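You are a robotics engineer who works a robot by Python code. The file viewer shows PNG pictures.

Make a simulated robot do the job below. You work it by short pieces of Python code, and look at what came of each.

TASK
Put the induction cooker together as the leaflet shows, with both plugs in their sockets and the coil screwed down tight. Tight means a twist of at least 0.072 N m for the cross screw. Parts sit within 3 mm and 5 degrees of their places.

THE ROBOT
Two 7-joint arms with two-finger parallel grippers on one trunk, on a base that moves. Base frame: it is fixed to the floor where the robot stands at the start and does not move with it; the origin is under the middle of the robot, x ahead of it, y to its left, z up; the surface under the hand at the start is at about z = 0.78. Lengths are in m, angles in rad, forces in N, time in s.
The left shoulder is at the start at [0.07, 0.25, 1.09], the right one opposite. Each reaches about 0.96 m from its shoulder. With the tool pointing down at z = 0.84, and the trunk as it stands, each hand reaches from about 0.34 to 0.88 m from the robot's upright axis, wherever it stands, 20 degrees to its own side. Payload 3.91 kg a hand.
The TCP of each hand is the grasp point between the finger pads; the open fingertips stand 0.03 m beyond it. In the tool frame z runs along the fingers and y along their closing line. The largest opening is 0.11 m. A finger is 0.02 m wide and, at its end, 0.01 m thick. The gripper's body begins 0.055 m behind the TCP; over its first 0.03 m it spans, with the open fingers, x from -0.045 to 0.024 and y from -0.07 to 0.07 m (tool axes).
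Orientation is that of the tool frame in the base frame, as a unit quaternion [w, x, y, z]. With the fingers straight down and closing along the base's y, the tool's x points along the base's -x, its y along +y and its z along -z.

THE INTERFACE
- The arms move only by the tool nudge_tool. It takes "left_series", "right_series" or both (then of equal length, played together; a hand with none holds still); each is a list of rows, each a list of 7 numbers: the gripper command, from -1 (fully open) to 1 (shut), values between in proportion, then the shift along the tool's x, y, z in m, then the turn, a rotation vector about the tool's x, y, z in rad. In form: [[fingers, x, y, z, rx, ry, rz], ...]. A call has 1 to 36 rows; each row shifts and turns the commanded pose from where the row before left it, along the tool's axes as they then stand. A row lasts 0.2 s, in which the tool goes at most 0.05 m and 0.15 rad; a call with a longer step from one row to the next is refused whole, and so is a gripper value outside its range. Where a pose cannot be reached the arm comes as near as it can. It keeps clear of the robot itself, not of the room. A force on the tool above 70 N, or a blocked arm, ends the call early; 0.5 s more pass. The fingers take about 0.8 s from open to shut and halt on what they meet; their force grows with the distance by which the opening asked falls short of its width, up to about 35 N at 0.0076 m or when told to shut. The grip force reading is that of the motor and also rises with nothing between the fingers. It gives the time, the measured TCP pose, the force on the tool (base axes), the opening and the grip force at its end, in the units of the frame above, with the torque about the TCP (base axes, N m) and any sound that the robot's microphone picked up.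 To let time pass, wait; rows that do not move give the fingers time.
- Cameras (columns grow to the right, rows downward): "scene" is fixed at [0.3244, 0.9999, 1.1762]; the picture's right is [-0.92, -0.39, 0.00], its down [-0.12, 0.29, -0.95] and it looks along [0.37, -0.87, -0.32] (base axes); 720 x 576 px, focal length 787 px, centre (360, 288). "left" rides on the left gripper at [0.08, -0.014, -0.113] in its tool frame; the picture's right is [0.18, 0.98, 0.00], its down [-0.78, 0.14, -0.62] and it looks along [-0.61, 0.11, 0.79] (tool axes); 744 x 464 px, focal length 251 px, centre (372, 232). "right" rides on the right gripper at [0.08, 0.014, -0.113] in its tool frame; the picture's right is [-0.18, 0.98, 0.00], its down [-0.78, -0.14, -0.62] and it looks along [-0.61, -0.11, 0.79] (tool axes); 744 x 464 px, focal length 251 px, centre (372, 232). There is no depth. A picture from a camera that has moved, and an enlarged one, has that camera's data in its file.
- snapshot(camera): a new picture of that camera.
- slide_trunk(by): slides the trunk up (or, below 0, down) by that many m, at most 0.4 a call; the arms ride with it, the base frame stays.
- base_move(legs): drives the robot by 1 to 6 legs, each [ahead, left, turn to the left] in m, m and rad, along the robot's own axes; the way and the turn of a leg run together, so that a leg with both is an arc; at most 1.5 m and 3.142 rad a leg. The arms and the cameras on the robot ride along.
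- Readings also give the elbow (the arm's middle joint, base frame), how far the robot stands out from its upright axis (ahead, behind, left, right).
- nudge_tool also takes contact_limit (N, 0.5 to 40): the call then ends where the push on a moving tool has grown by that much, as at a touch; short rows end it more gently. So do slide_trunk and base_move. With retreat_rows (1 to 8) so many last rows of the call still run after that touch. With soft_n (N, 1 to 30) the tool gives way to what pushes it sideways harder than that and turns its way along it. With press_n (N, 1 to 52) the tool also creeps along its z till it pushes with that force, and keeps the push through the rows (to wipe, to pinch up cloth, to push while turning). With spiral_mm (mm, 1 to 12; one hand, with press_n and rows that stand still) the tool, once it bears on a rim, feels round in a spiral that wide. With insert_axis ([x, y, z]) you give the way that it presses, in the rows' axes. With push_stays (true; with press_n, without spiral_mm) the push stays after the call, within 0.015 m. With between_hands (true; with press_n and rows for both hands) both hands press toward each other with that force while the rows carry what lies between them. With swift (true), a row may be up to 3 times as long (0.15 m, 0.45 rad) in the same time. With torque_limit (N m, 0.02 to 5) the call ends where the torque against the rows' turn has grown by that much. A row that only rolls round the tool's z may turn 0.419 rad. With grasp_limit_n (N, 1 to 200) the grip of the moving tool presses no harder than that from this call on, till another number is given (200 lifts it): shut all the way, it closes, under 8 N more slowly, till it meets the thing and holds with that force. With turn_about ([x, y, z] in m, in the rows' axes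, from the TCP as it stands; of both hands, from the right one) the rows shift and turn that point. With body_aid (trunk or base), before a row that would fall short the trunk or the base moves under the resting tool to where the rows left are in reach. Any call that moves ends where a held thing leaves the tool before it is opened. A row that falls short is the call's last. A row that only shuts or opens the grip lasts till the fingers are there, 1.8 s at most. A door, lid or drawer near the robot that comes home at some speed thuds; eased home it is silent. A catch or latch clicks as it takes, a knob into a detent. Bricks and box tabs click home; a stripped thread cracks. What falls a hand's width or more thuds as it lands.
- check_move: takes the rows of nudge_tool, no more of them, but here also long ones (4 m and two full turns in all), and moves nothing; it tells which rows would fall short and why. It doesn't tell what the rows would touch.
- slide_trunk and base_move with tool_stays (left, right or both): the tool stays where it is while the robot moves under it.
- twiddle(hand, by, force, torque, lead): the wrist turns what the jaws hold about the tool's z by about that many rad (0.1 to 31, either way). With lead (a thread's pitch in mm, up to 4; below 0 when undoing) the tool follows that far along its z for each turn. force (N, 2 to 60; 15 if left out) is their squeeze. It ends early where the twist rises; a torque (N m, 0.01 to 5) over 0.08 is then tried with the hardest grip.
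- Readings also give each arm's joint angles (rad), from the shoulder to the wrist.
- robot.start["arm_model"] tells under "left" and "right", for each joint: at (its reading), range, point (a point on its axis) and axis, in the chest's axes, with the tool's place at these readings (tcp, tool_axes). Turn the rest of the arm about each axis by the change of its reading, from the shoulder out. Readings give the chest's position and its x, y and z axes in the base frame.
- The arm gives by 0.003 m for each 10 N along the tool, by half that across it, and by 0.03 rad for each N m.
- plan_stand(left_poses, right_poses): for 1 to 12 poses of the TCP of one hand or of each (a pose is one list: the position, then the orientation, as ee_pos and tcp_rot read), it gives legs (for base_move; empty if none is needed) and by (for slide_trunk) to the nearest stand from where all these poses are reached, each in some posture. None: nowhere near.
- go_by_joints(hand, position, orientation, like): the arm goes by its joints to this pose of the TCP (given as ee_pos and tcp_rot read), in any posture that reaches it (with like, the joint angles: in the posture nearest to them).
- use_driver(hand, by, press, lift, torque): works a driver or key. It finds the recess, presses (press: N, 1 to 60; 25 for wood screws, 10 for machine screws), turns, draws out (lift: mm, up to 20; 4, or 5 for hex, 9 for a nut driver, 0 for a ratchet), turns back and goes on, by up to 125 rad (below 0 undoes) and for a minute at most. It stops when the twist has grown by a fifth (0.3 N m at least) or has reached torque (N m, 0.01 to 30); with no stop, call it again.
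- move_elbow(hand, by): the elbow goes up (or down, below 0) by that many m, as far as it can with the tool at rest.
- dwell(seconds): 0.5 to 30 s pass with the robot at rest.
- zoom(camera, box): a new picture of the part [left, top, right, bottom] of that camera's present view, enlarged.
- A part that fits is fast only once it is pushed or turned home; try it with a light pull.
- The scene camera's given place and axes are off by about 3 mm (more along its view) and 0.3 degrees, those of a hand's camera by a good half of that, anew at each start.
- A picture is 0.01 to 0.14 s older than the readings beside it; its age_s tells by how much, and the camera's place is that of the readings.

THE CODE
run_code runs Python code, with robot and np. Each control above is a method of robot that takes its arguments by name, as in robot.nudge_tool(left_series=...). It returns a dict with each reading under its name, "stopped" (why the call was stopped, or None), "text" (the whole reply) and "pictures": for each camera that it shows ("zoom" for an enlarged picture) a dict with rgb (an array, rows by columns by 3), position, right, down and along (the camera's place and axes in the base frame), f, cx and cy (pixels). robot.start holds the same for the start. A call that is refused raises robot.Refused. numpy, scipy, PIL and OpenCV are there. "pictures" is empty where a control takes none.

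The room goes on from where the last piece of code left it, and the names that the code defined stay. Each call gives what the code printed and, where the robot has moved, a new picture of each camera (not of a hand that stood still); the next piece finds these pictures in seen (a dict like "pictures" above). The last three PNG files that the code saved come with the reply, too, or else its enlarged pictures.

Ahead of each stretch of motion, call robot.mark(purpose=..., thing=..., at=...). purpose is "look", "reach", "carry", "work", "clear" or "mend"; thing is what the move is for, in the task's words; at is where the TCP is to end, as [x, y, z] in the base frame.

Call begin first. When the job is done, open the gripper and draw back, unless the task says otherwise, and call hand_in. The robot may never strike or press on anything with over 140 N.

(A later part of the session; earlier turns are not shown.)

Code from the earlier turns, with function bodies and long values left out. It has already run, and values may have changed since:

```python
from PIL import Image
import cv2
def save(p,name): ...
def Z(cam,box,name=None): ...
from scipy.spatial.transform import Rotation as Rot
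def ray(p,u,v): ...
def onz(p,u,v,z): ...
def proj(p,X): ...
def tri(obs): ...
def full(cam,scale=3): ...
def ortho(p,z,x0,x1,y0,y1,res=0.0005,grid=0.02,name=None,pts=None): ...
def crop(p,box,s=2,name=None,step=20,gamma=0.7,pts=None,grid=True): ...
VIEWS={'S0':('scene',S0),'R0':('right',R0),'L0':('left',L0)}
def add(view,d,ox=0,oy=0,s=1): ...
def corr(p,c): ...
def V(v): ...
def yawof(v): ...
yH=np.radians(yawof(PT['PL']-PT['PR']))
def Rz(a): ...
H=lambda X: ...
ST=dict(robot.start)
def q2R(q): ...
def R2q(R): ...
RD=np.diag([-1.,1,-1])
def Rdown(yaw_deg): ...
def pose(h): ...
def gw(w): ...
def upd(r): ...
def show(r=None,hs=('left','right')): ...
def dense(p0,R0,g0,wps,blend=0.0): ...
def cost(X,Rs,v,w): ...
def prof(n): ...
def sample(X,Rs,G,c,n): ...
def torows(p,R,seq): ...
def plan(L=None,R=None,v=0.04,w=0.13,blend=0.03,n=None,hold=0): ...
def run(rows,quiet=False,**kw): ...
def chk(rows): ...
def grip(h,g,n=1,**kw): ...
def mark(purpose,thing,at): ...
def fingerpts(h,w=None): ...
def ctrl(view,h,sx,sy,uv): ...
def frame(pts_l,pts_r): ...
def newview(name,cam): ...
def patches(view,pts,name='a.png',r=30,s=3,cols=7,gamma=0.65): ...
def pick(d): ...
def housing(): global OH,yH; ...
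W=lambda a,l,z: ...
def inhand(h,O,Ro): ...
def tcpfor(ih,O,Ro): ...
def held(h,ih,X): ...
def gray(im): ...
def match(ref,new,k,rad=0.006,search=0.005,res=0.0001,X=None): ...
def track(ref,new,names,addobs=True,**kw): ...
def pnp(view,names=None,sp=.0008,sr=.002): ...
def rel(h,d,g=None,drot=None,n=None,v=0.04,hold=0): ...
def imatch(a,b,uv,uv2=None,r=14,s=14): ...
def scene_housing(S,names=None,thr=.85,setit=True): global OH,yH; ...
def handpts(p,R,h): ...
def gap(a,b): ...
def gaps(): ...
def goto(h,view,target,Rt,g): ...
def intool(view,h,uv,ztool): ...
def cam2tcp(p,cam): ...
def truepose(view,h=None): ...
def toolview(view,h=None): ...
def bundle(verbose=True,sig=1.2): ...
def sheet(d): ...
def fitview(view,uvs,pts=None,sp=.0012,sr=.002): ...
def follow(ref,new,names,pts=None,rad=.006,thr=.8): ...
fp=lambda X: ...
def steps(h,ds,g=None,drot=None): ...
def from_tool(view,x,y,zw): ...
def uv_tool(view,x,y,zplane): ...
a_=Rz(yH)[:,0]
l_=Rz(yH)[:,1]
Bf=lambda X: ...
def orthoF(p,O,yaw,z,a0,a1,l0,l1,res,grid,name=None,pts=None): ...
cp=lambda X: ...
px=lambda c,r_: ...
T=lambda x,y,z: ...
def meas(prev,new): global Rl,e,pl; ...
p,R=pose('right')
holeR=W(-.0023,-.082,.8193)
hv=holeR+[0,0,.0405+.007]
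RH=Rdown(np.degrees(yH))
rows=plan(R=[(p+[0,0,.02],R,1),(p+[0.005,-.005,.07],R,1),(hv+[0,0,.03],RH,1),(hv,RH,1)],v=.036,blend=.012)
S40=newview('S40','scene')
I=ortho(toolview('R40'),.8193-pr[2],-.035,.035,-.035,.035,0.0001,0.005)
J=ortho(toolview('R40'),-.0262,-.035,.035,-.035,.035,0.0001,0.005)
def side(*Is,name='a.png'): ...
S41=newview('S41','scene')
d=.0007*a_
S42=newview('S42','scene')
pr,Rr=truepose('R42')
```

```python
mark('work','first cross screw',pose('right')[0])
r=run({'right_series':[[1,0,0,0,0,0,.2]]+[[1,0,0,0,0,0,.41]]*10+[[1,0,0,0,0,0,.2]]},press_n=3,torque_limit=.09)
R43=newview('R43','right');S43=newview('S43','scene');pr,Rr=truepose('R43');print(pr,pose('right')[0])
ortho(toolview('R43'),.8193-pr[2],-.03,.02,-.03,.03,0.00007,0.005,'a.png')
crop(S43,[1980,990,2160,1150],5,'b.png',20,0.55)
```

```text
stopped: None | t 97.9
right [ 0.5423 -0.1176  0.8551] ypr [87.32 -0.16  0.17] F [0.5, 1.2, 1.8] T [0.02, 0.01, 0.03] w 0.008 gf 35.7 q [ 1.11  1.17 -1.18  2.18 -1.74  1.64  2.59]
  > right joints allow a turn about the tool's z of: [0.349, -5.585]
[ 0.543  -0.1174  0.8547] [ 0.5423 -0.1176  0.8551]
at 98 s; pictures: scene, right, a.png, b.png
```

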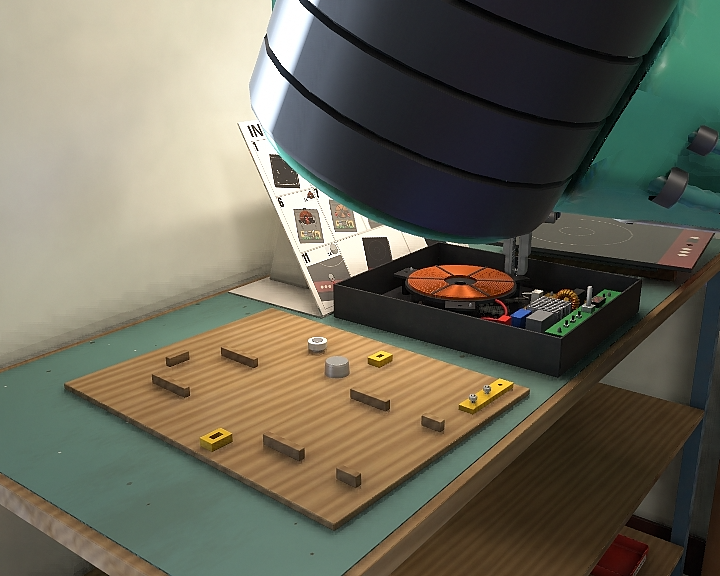

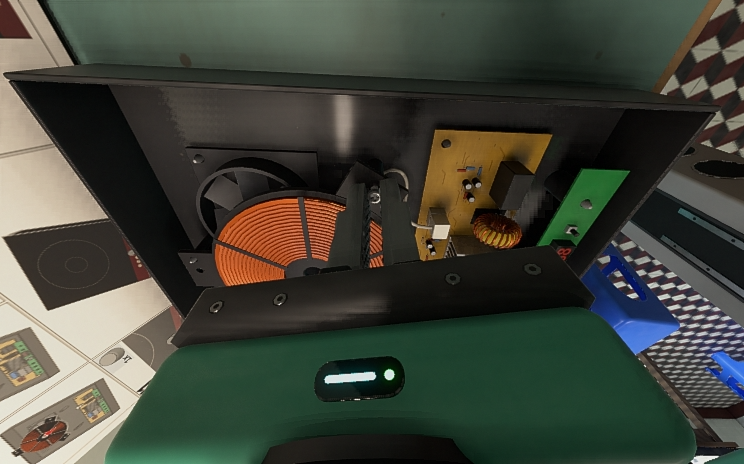

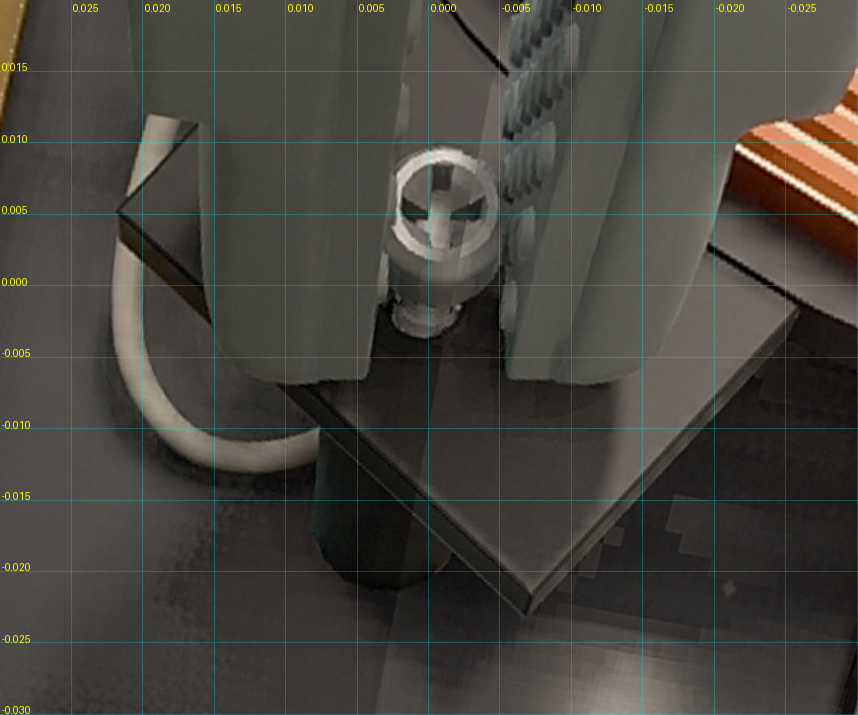

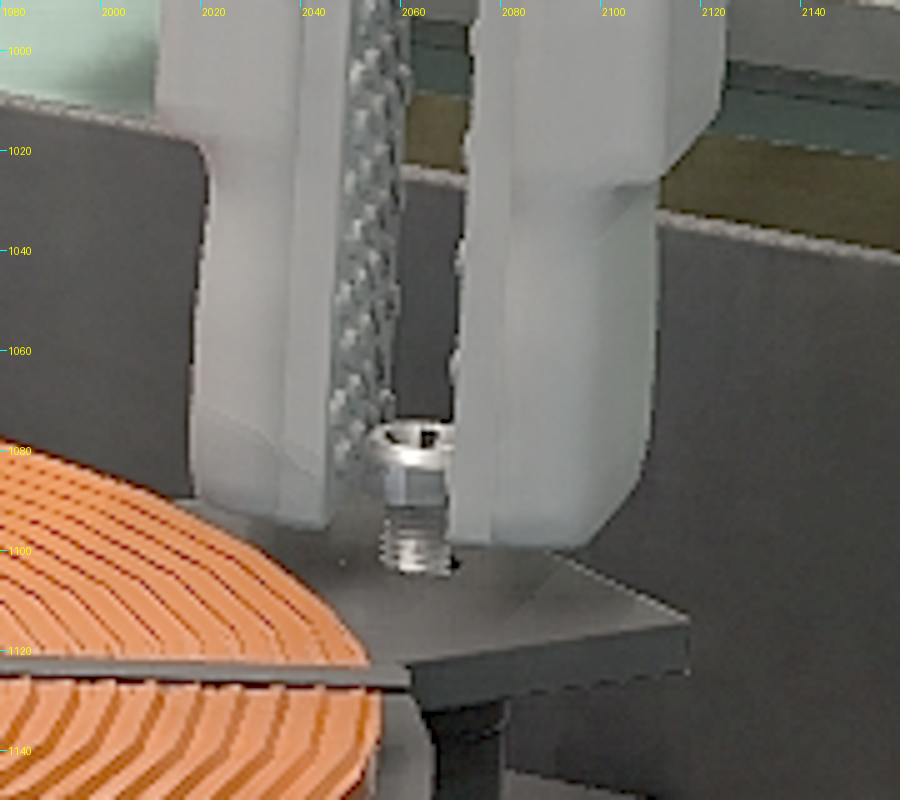

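```python
print(ST['right_elbow'],ST['chest position'])
def roll(ang,g,step=.415):
    n=int(np.ceil(abs(ang)/step+.9));w=np.ones(n);w[0]=w[-1]=.55;w*=ang/w.sum()
    return [[g,0,0,0,0,0,float(x)] for x in w]
GO=gw(.0135)
def back(ang,upz,downz):
    return [[GO,0,0,0,0,0,0],[GO,0,0,-upz,0,0,0]]+roll(-ang,GO)+[[GO,0,0,downz,0,0,0]]
r=run({'right_series':back(5.4,.002,.0007)})
print(ST['right_elbow'])
R44=newview('R44','right');S44=newview('S44','scene');pr,Rr=truepose('R44');print(pr,pose('right')[0])
ortho(toolview('R44'),.8288-pr[2],-.03,.02,-.03,.03,0.00007,0.005,'a.png')
crop(S44,[1980,990,2160,1150],5,'b.png',20,0.55)
```

```text
[0.3139, -0.4133, 1.0262] [0.0914, 0.198, 1.0952]
stopped: None | t 101.6
right [ 0.5404 -0.119   0.8539] ypr [37.2  -0.    0.36] F [0.4, -0.4, -0.2] T [-0.01, 0.01, 0.0] w 0.014 gf 0.0 q [ 1.24  1.19 -1.34  2.19 -1.71  1.58 -2.81]
  > right joints allow a turn about the tool's z of: [5.76, -0.175]
[0.3176, -0.4179, 1.0465]
[ 0.5414 -0.1187  0.8557] [ 0.5404 -0.119   0.8539]
at 102 s; pictures: scene, right, a.png, b.png
```

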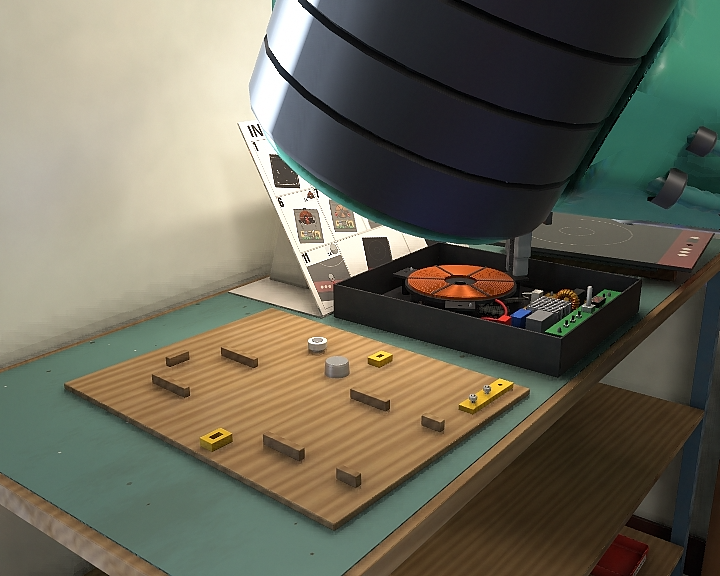

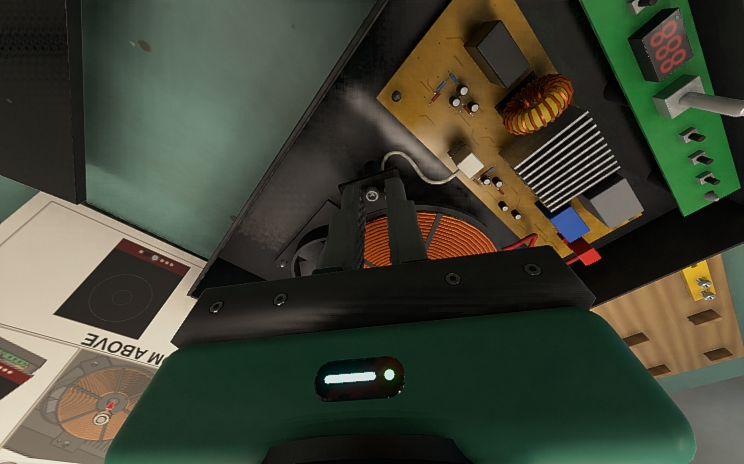

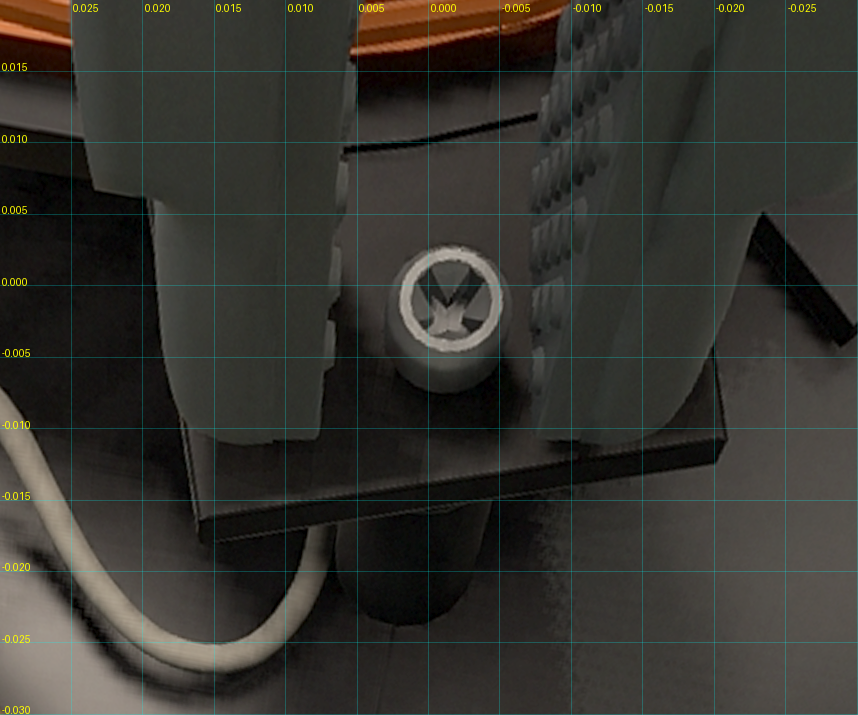

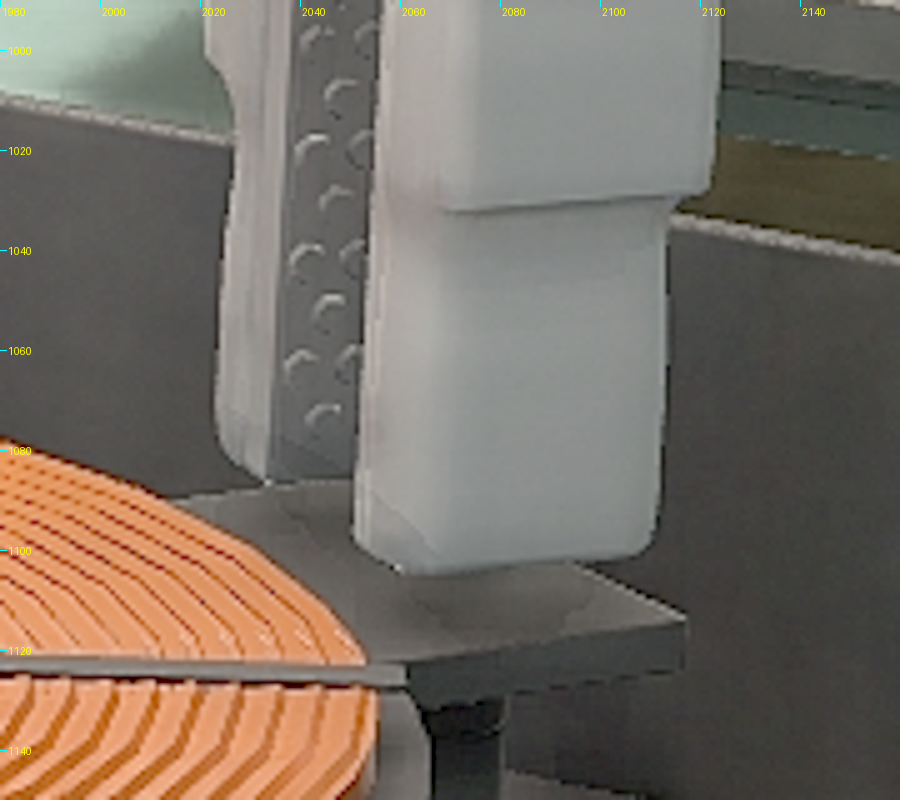

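```python
r=run({'right_series':[[GO,.0007,-.0012,0,0,0,0],[1,0,0,0,0,0,0]]})
r=run({'right_series':roll(5.4,1)},press_n=3,torque_limit=.09)
R45=newview('R45','right');S45=newview('S45','scene');pr,Rr=truepose('R45');print(pr,pose('right')[0])
ortho(toolview('R45'),.8193-pr[2],-.03,.02,-.03,.03,0.00007,0.005,'a.png')
crop(S45,[1980,990,2160,1150],5,'b.png',20,0.55)
```

```text
stopped: None | t 102.2
right [ 0.5415 -0.1189  0.8555] ypr [37.09  0.07  0.15] F [0.3, 0.6, 1.3] T [-0.03, -0.08, 0.0] w 0.0071 gf 35.0 q [ 1.24  1.19 -1.34  2.19 -1.71  1.58 -2.81]
  > right joints allow a turn about the tool's z of: [5.76, -0.175]
stopped: None | t 105.9
right [ 0.5411 -0.1201  0.8545] ypr [87.25  0.01  0.32] F [-3.1, 0.8, 2.7] T [-0.03, 0.05, 0.0] w 0.0072 gf 35.3 q [ 0.98  1.15 -1.03  2.18 -1.76  1.7   2.58]
  > right joints allow a turn about the tool's z of: [0.349, -5.585]
[ 0.5416 -0.1193  0.8541] [ 0.5411 -0.1201  0.8545]
at 106 s; pictures: scene, right, a.png, b.png
```

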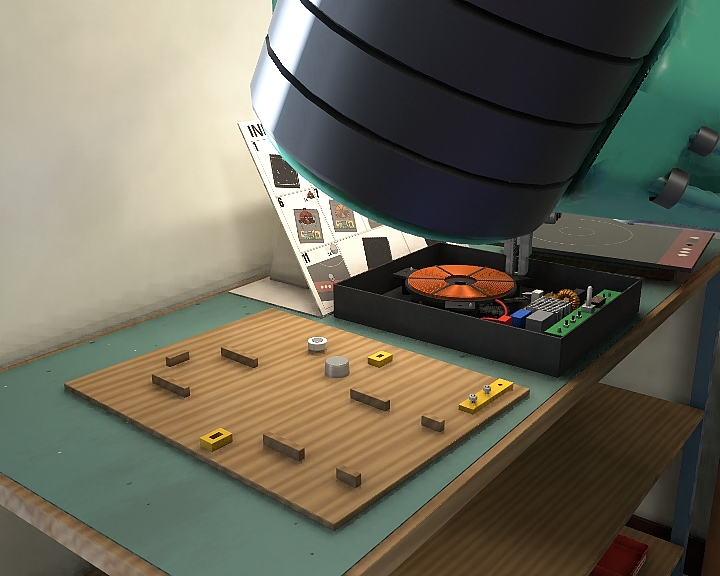

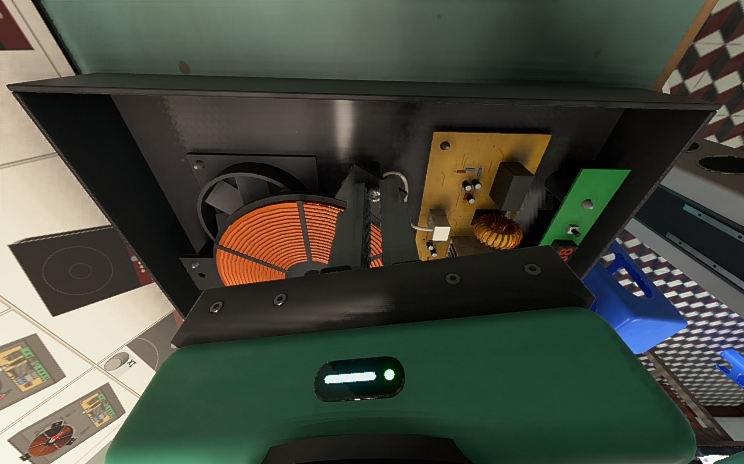

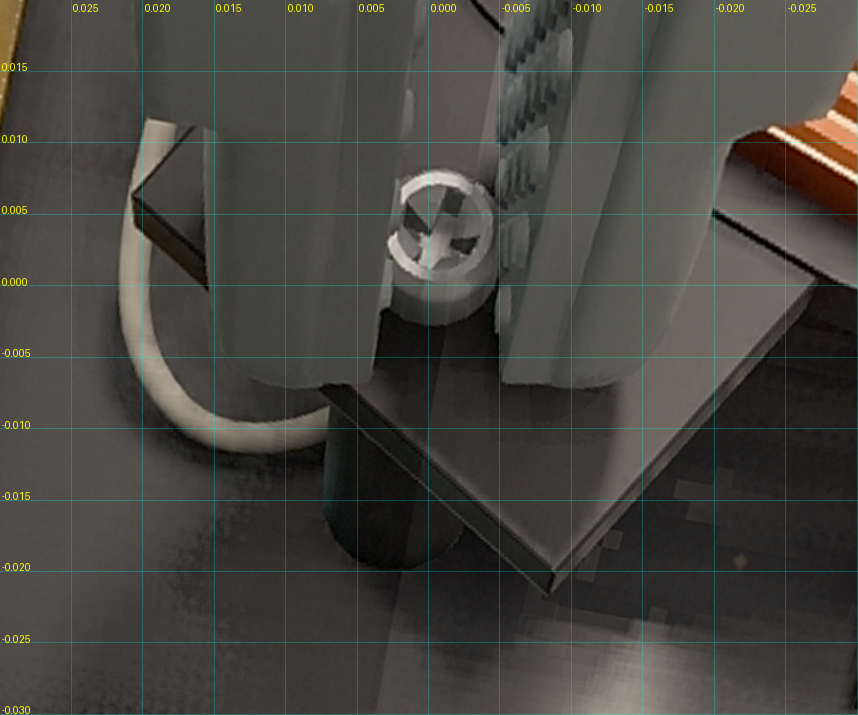

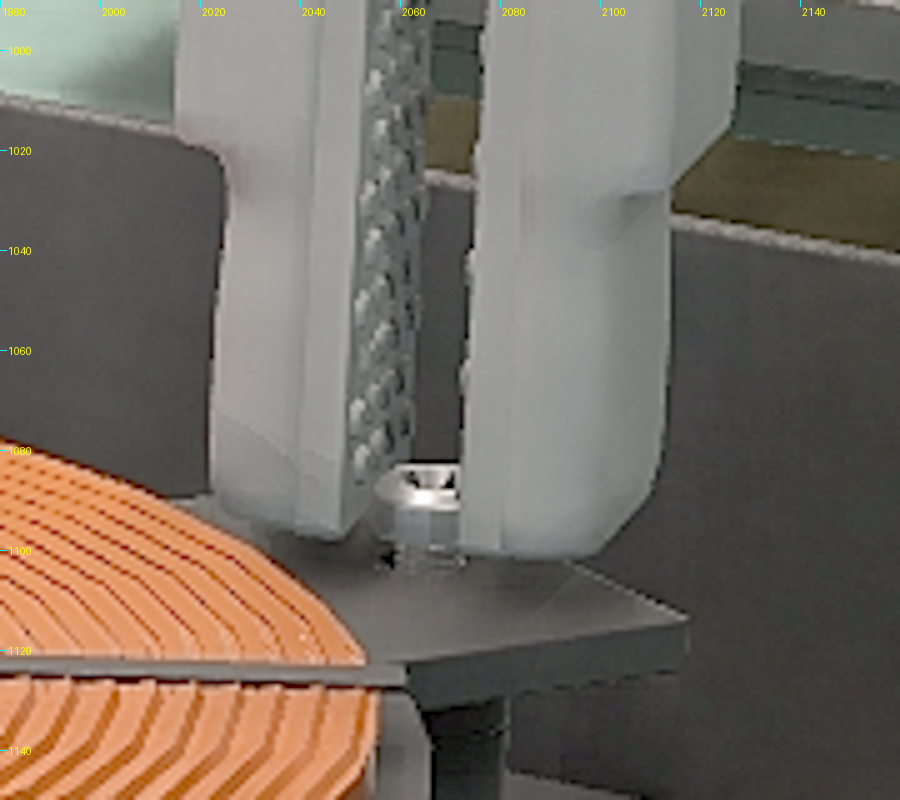

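```python
show()
pS=newview('S46','scene');pR=newview('R46','right')
crop(pS,[2064-110,1101-120,2064+110,1101+60],4,'a.png',step=10)
tv=toolview('R46')
print(pR['rgb'].shape)
c=proj(tv,np.array([0,0,-0.03]));print(c)
crop(pR,[c[0]-200,c[1]-150,c[0]+200,c[1]+150],2.5,'b.png',step=20)
Image.fromarray(pR['rgb']).resize((1116,696)).save('c.png')
```

```text
left [0.5577 0.4585 1.1001] ypr [-17.49  -0.34   0.05] F [0.1, -0.4, 0.9] T [0.0, 0.0, -0.02] w 0.0299 gf 0.2 q [ 1.9   0.97 -1.4   2.03  1.93 -1.86  0.82]
right [ 0.5411 -0.1201  0.8545] ypr [87.25  0.01  0.32] F [-3.1, 0.8, 2.7] T [-0.03, 0.05, 0.0] w 0.0072 gf 35.3 q [ 0.98  1.15 -1.03  2.18 -1.76  1.7   2.58]
(1856, 2976, 3)
[1498.9561  778.6202]
at 106 s; pictures: a.png, b.png, c.png
```

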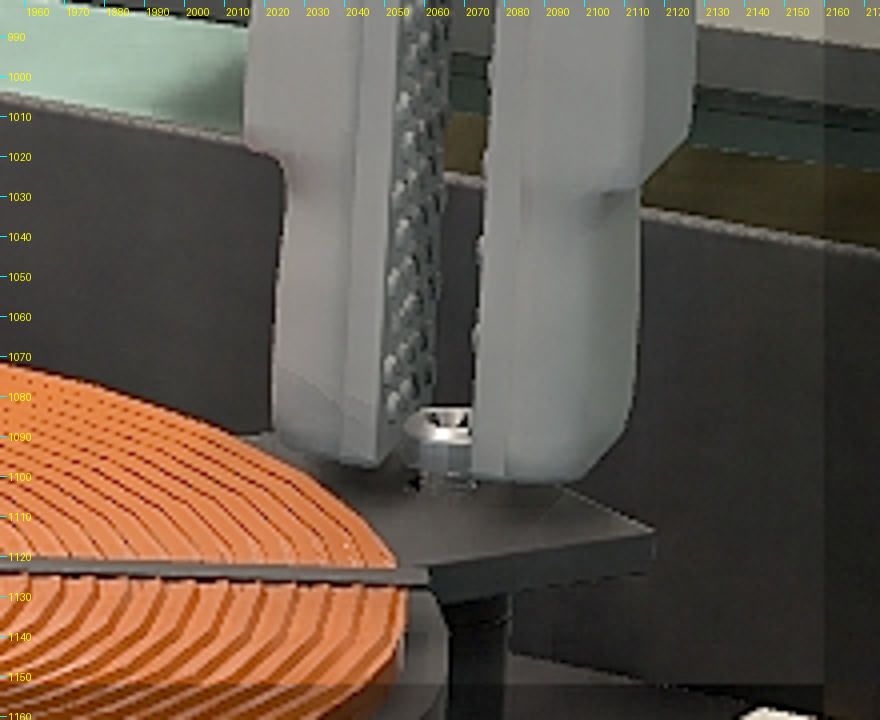

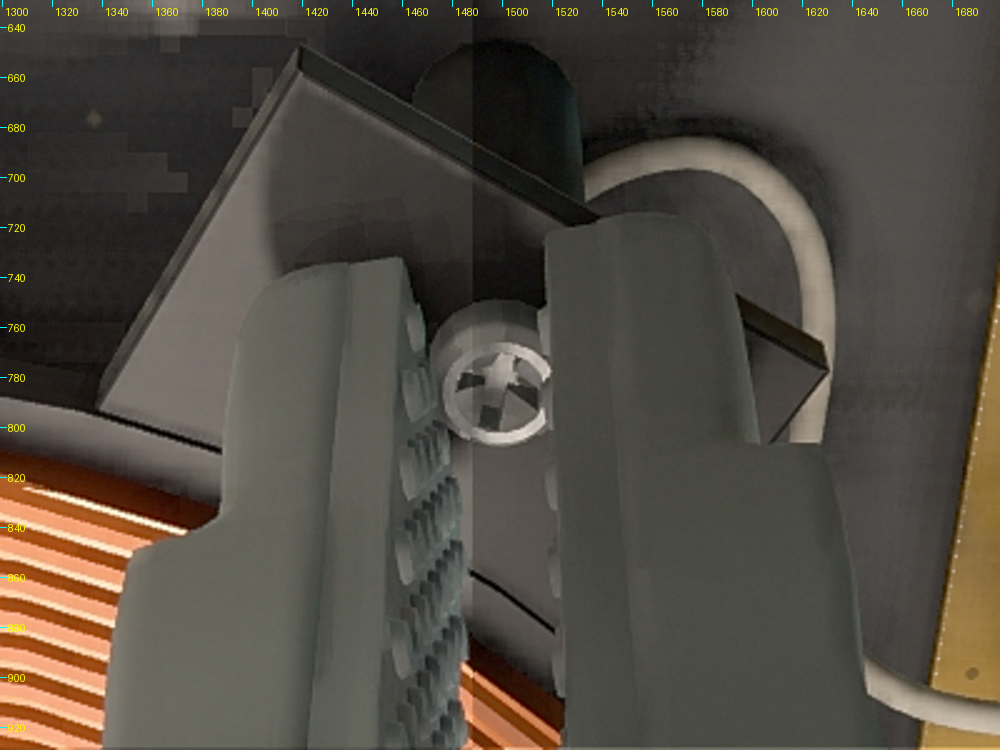

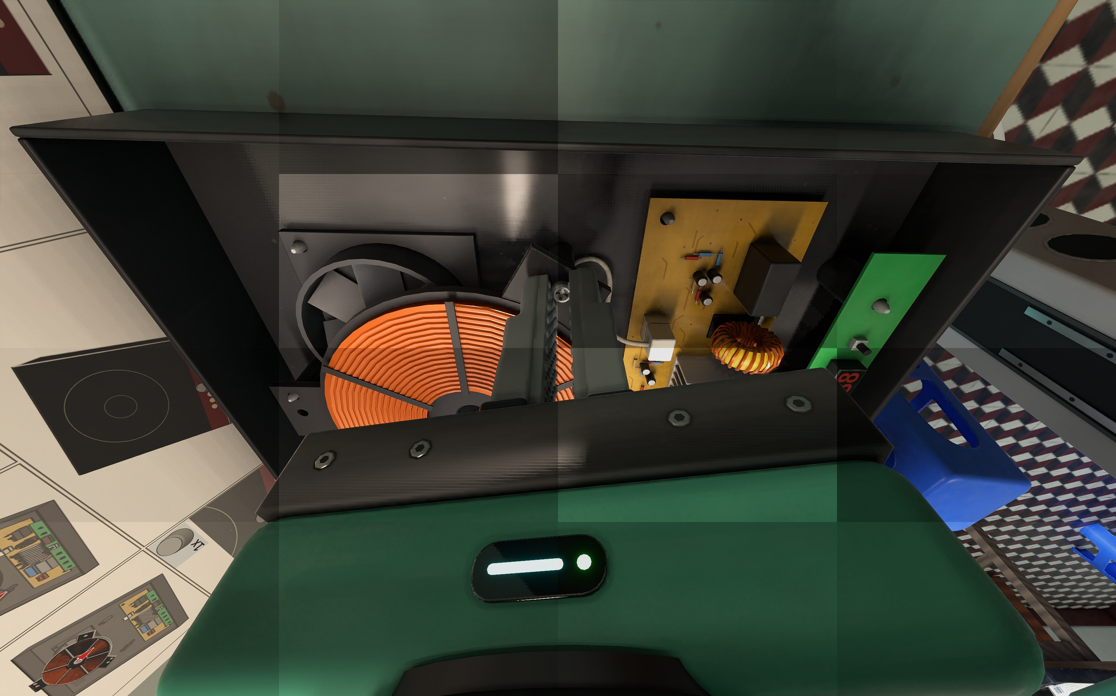

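```python
mark('work','screw (right ear of the coil)',[0.5413,-0.1197,0.853])
r=run({'right_series':back(5.4,0.003,0.0045)})
pS=newview('S47','scene');pR=newview('R47','right')
def scr_look(S,Rv,uv,z=0.029):
    A=crop(VIEWS[S][1],[uv[0]-80,uv[1]-80,uv[0]+80,uv[1]+45],4.4,None,step=10)
    tv=toolview(Rv)
    B=ortho(tv,-z,-0.025,0.025,-0.025,0.025,0.05/550,0.005,None,pts=[(0,0)])
    side(A,B)
scr_look('S47','R47',(2064,1101),0.0275)
```

```text
stopped: None | t 109.8
right [ 0.5407 -0.119   0.8516] ypr [36.83  0.07  0.14] F [0.8, -0.2, 0.2] T [0.04, 0.0, 0.01] w 0.0134 gf 0.0 q [ 1.15  1.18 -1.23  2.19 -1.73  1.62 -2.81]
  > right joints allow a turn about the tool's z of: [5.76, -0.175]
at 110 s; pictures: scene, right, a.png
```

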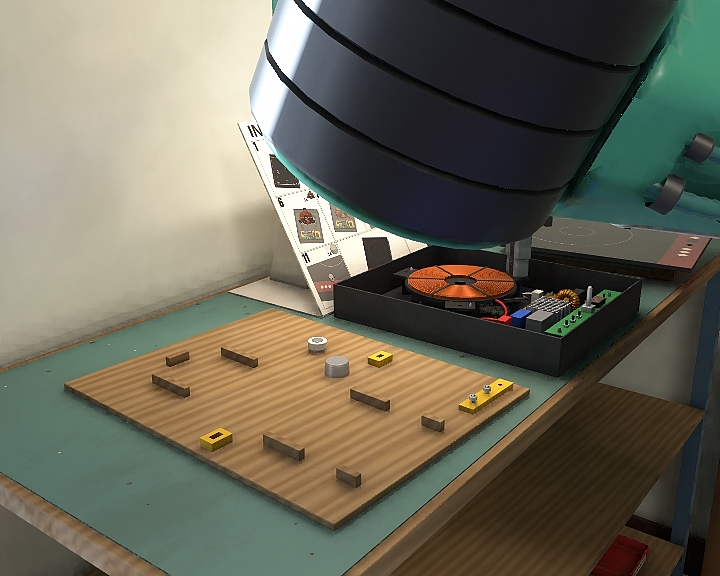

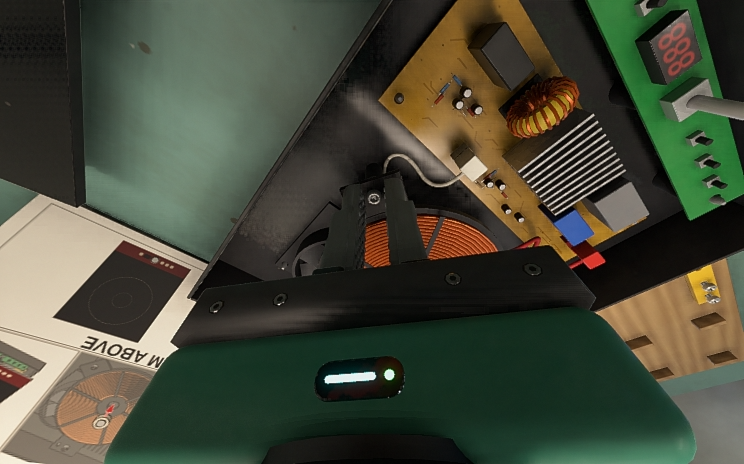

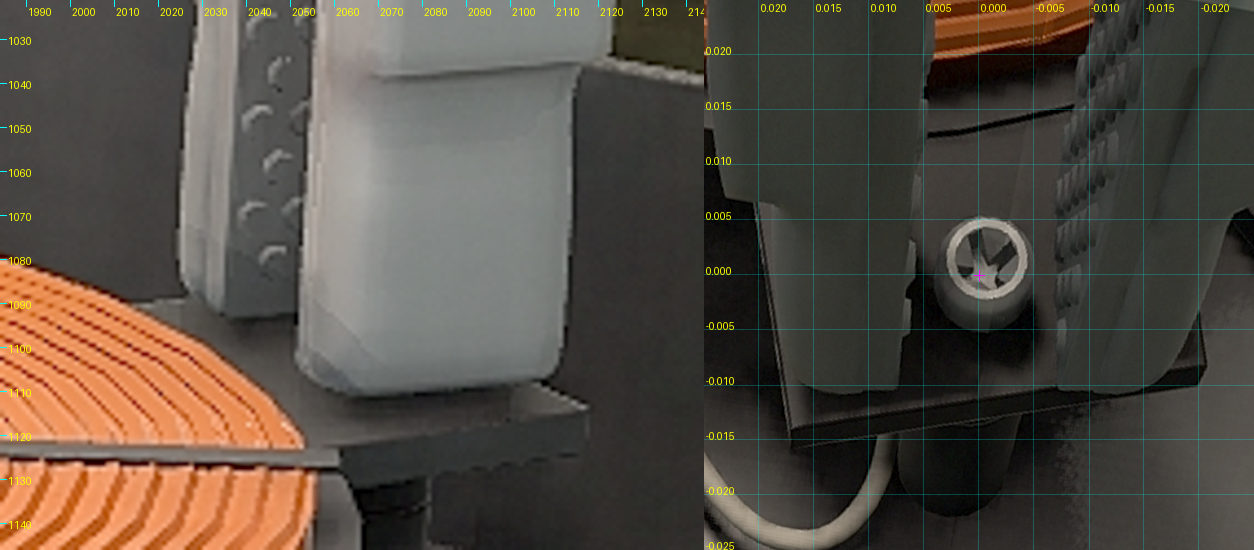

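```python
r=run({'right_series':[[1,0,0,0,0,0,0]]})
r=run({'right_series':roll(5.4,1)},press_n=2,torque_limit=.09)
pS=newview('S48','scene');pR=newview('R48','right')
scr_look('S48','R48',(2064,1101),0.0265)
```

```text
stopped: None | t 110.4
right [ 0.5411 -0.1193  0.8512] ypr [36.83  0.07  0.14] F [1.3, -0.1, 1.2] T [-0.01, -0.01, 0.04] w 0.0077 gf 34.9 q [ 1.15  1.18 -1.23  2.19 -1.73  1.61 -2.81]
  > right joints allow a turn about the tool's z of: [5.76, -0.175]
stopped: stopped in row 12 (right hand): the torque grew by the amount asked; the commanded pose is now the measured one | t 113.4
right [ 0.539  -0.1192  0.8506] ypr [174.95  -1.03   0.16] F [-5.3, -1.6, 0.6] T [-0.01, 0.16, 0.03] w 0.0077 gf 34.9 q [ 0.96  1.14 -1.01  2.18 -1.76  1.71  1.05]
  > right joints allow a turn about the tool's z of: [1.92, -4.014]
  > stopped in row 12 (right hand): the torque grew by the amount asked; the commanded pose is now the measured one
at 113 s; pictures: scene, right, a.png
```

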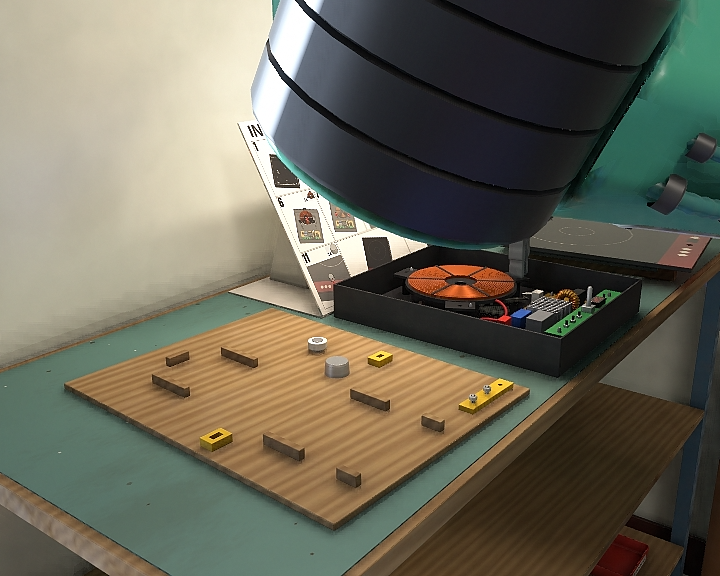

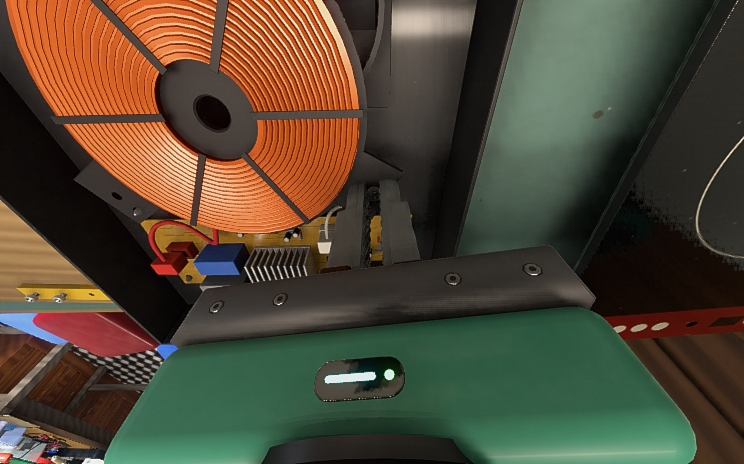

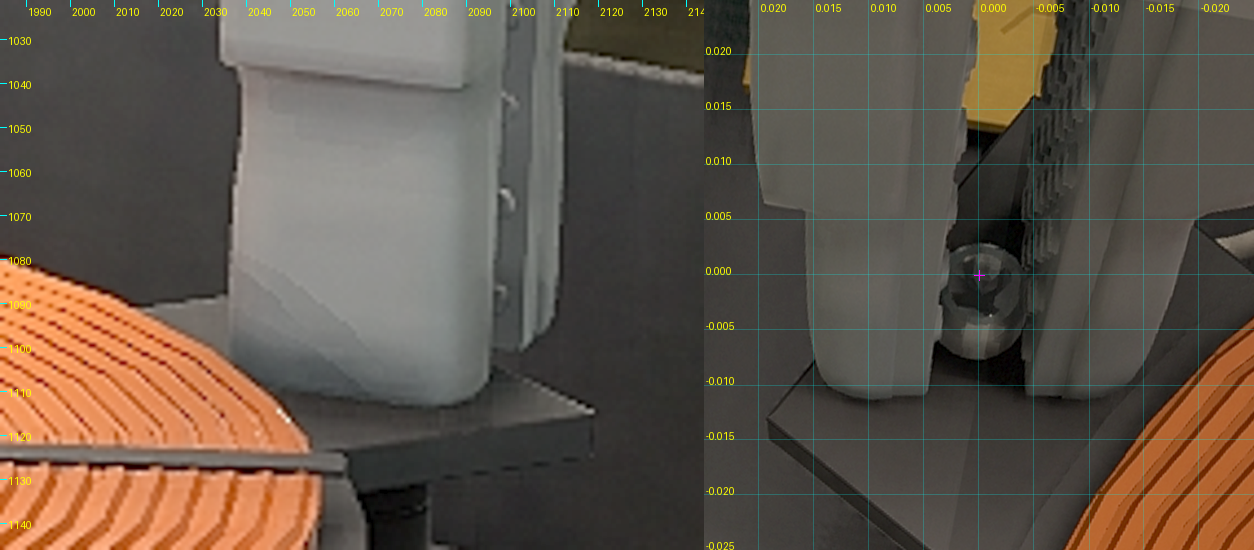

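```python
def yawof(h):
    p,R=pose(h);M=R@RD.T;return Rot.from_matrix(M).as_euler('ZYX',degrees=True)[0]
def back2(h,xy,ztop,zgrip,ang,g=None):
    g=GO if g is None else g
    p,R=pose(h);R2=Rdown(yawof(h))
    rows=[[g,0,0,0,0,0,0]]+torows(p,R,[(np.array([xy[0],xy[1],ztop]),R2,g)])
    return rows+roll(-ang,g)+[[g,0,0,float(ztop-zgrip),0,0,0]]
rows=back2('right',(0.5411,-0.1193),0.8572,0.8527,3.86)
print(np.round(rows,4))
r=run({'right_series':rows})
pS=newview('S49','scene');pR=newview('R49','right')
scr_look('S49','R49',(2064,1101),0.0265)
```

```text
[[ 0.7545  0.      0.      0.      0.      0.      0.    ]
 [ 0.7545  0.002  -0.0001 -0.0066  0.0028  0.0179  0.    ]
 [ 0.7545  0.      0.      0.      0.      0.     -0.2102]
 [ 0.7545  0.      0.      0.      0.      0.     -0.3822]
 [ 0.7545  0.      0.      0.      0.      0.     -0.3822]
 [ 0.7545  0.      0.      0.      0.      0.     -0.3822]
 [ 0.7545  0.      0.      0.      0.      0.     -0.3822]
 [ 0.7545  0.      0.      0.      0.      0.     -0.3822]
 [ 0.7545  0.      0.      0.      0.      0.     -0.3822]
 [ 0.7545  0.      0.      0.      0.      0.     -0.3822]
 [ 0.7545  0.      0.      0.      0.      0.     -0.3822]
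 [ 0.7545  0.      0.      0.      0.      0.     -0.3822]
 [ 0.7545  0.      0.      0.      0.      0.     -0.2102]
 [ 0.7545  0.      0.      0.0045  0.      0.      0.    ]]
stopped: None | t 117.4
right [ 0.5433 -0.1206  0.8518] ypr [36.36 -0.47 -0.4 ] F [-0.3, -0.4, -0.5] T [-0.04, 0.03, -0.03] w 0.0138 gf 0.2 q [ 1.07  1.17 -1.15  2.19 -1.76  1.64 -2.81]
  > right joints allow a turn about the tool's z of: [5.76, -0.175]
at 117 s; pictures: scene, right, a.png
```

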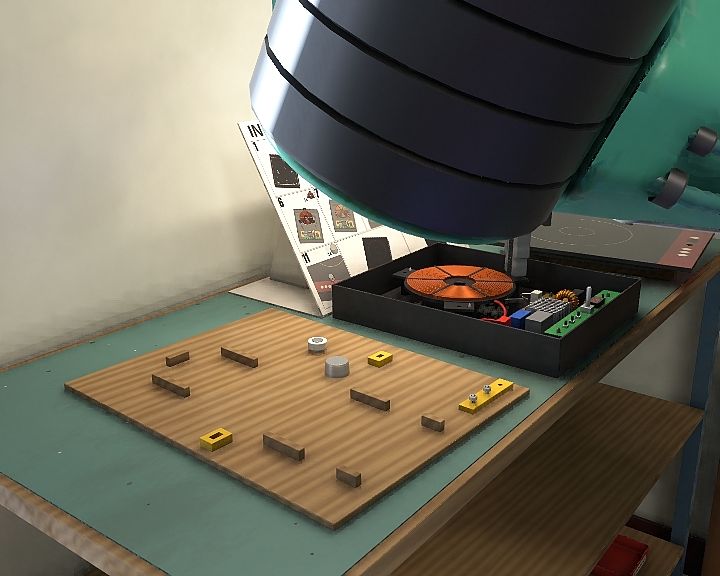

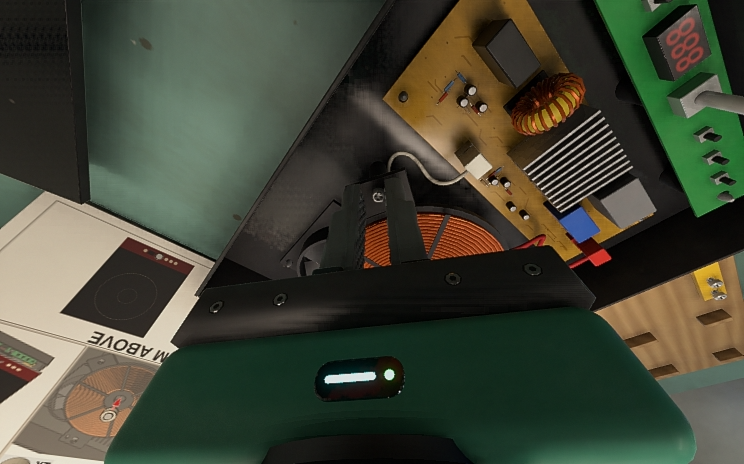

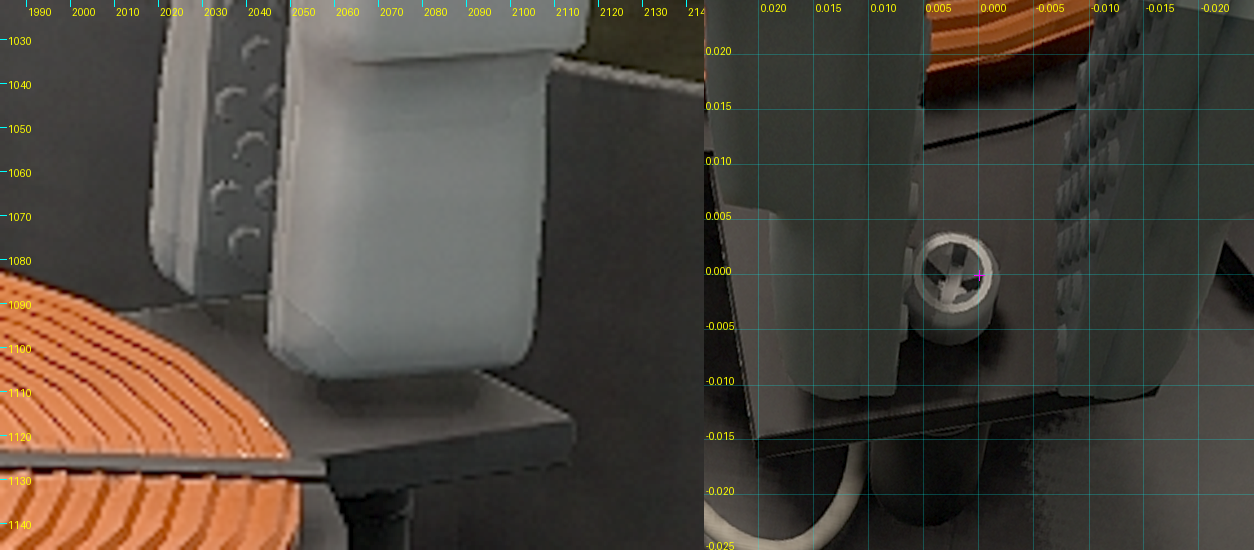

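```python
def shift(A,B,box,m=20):
    a=cv2.cvtColor(VIEWS[A][1]['rgb'],cv2.COLOR_RGB2GRAY).astype(np.float32);b=cv2.cvtColor(VIEWS[B][1]['rgb'],cv2.COLOR_RGB2GRAY).astype(np.float32)
    l,t,r_,bt=box;res=cv2.matchTemplate(b[t-m:bt+m,l-m:r_+m],a[t:bt,l:r_],cv2.TM_CCOEFF_NORMED)
    _,mx,_,(x,y)=cv2.minMaxLoc(res)
    def sub(v):return 0.5*(v[0]-v[2])/(v[0]-2*v[1]+v[2])
    try: dx=x-m+sub(res[y,x-1:x+2]);dy=y-m+sub(res[y-1:y+2,x])
    except Exception: dx,dy=x-m,y-m
    return round(float(dx),2),round(float(dy),2),round(mx,3)
for nm,box in dict(backleft=(1310,1110,1370,1170),frontleft=(2210,1460,2270,1520),frontright=(2530,1090,2590,1140),coilc=(1790,1110,1890,1150),shaft=(2335,1130,2380,1200),knob=(1290,1410,1400,1520),redplug=(1980,1250,2060,1310)).items():
    print(nm,shift('S47','S49',box),shift('S47','S48',box))
crop(VIEWS['S49'][1],[1300,950,2600,1550],1,'a.png',step=100)
```

```text
backleft (-0.02, 0.0, 0.901) (0.01, 0.01, 0.998)
frontleft (-3.18, 2.9, 0.965) (0.0, 0.26, 0.976)
frontright (-3.25, 1.24, 0.897) (0.7, 0.15, 0.935)
coilc (-3.93, 2.1, 0.975) (1.01, 0.67, 0.951)
shaft (-3.26, 1.23, 0.961) (0.23, 0.35, 0.975)
knob (-0.0, -0.0, 0.999) (-0.0, -0.0, 0.999)
redplug (-2.47, 2.58, 0.918) (0.03, 0.16, 0.966)
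at 117 s; pictures: a.png
```

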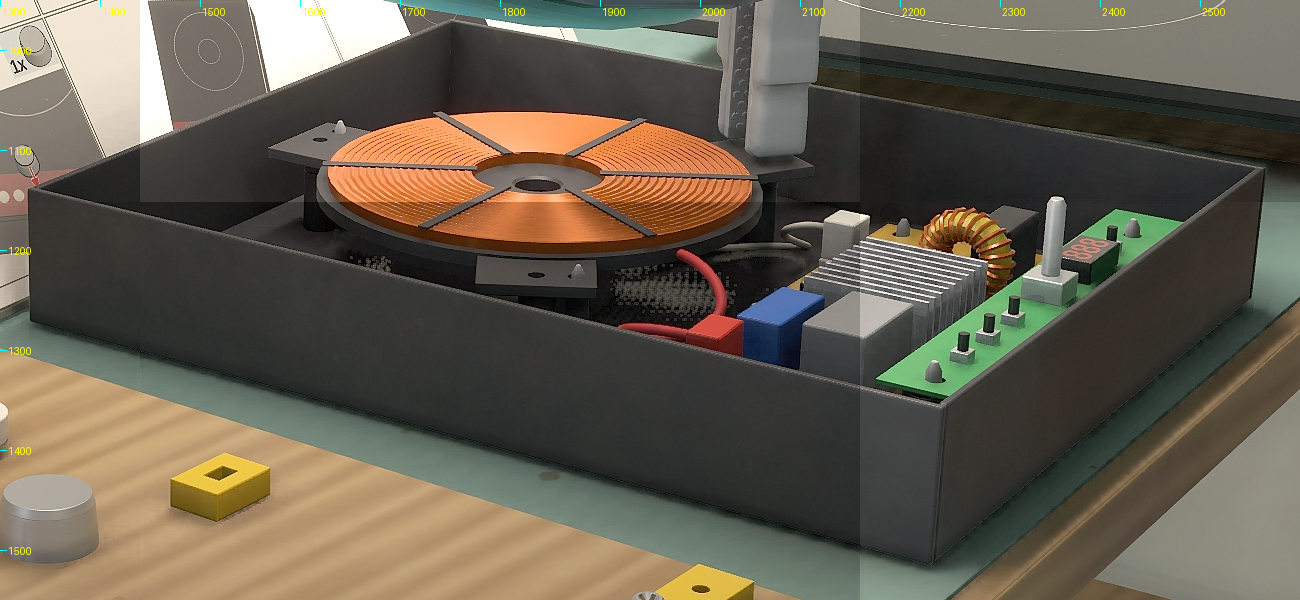

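```python
scene_housing(V('S49'),['PB','pinB','PL','pinL','cpinL','cpinR','hFL','hBR','hFR','hBL'])
print(W(-0.0023,-0.082,0.8193))
r=run({'right_series':[[GO,0,0.0018,-0.0004,0,0,0],[1,0,0,0,0,0,0]]})
pS=newview('S50','scene');pR=newview('R50','right')
scr_look('S50','R50',(2064,1101),0.027)
```

```text
housing by scene [ 0.5656 -0.0391] -14.269143122779457 moved mm [1.2 0.8] {'hBR': np.float64(0.1), 'hFR': np.float64(0.0)}
[ 0.5431 -0.118   0.8193]
stopped: None | t 118.0
right [ 0.5429 -0.1177  0.8522] ypr [36.36 -0.36 -0.36] F [0.3, 0.0, -0.2] T [0.02, 0.04, -0.01] w 0.0072 gf 35.0 q [ 1.07  1.17 -1.15  2.2  -1.76  1.64 -2.8 ]
  > right joints allow a turn about the tool's z of: [5.76, -0.175]
at 118 s; pictures: scene, right, a.png
```

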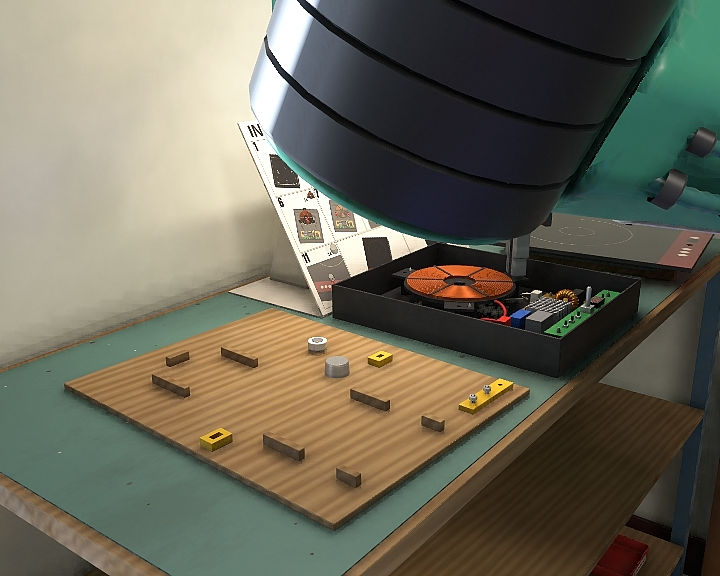

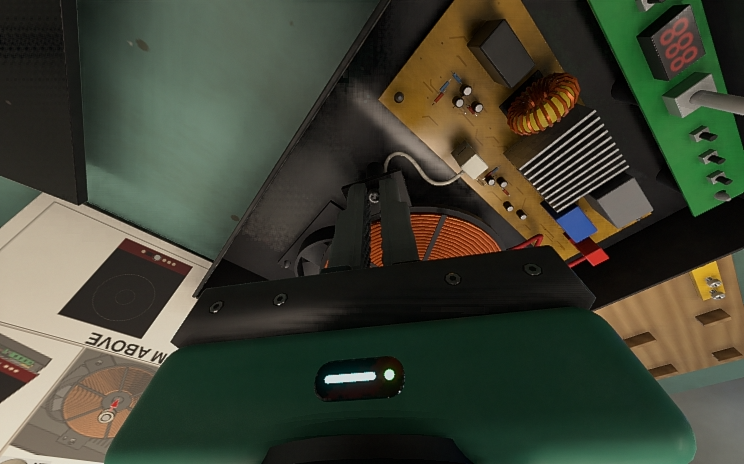

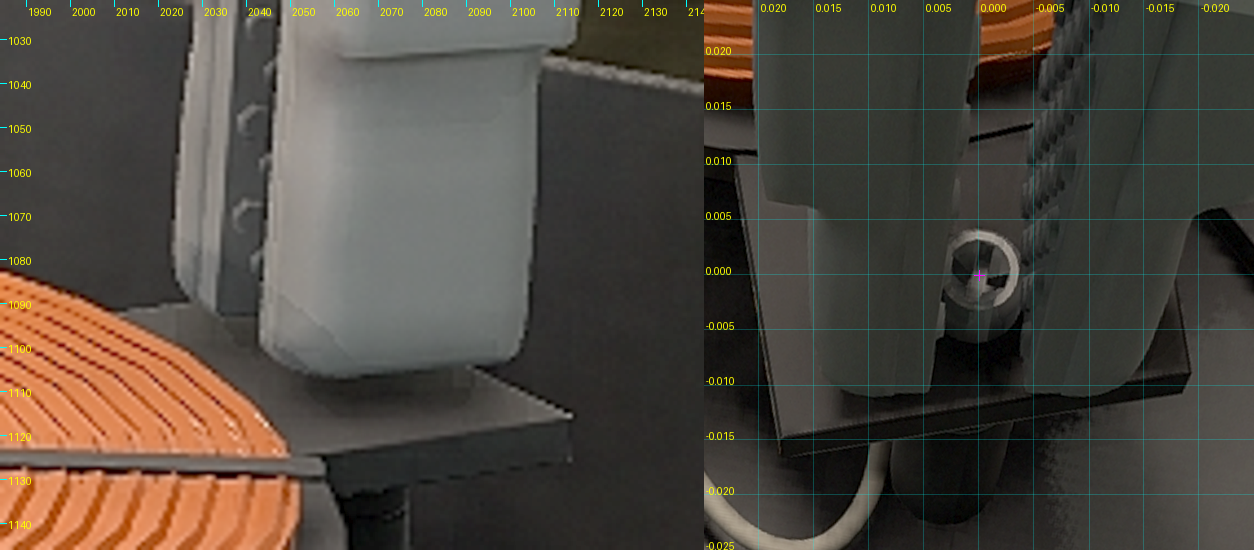

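```python
r=run({'right_series':roll(5.4,1)},torque_limit=.09)
pS=newview('S51','scene');pR=newview('R51','right')
scr_look('S51','R51',(2064,1101),0.027)
```

```text
stopped: None | t 121.3
right [ 0.541  -0.1182  0.8523] ypr [86.76 -0.1  -0.73] F [1.5, -0.8, -0.5] T [0.02, 0.02, 0.05] w 0.0072 gf 34.8 q [ 0.89  1.13 -0.92  2.2  -1.8   1.74  2.58]
  > right joints allow a turn about the tool's z of: [0.349, -5.585]
at 121 s; pictures: scene, right, a.png
```

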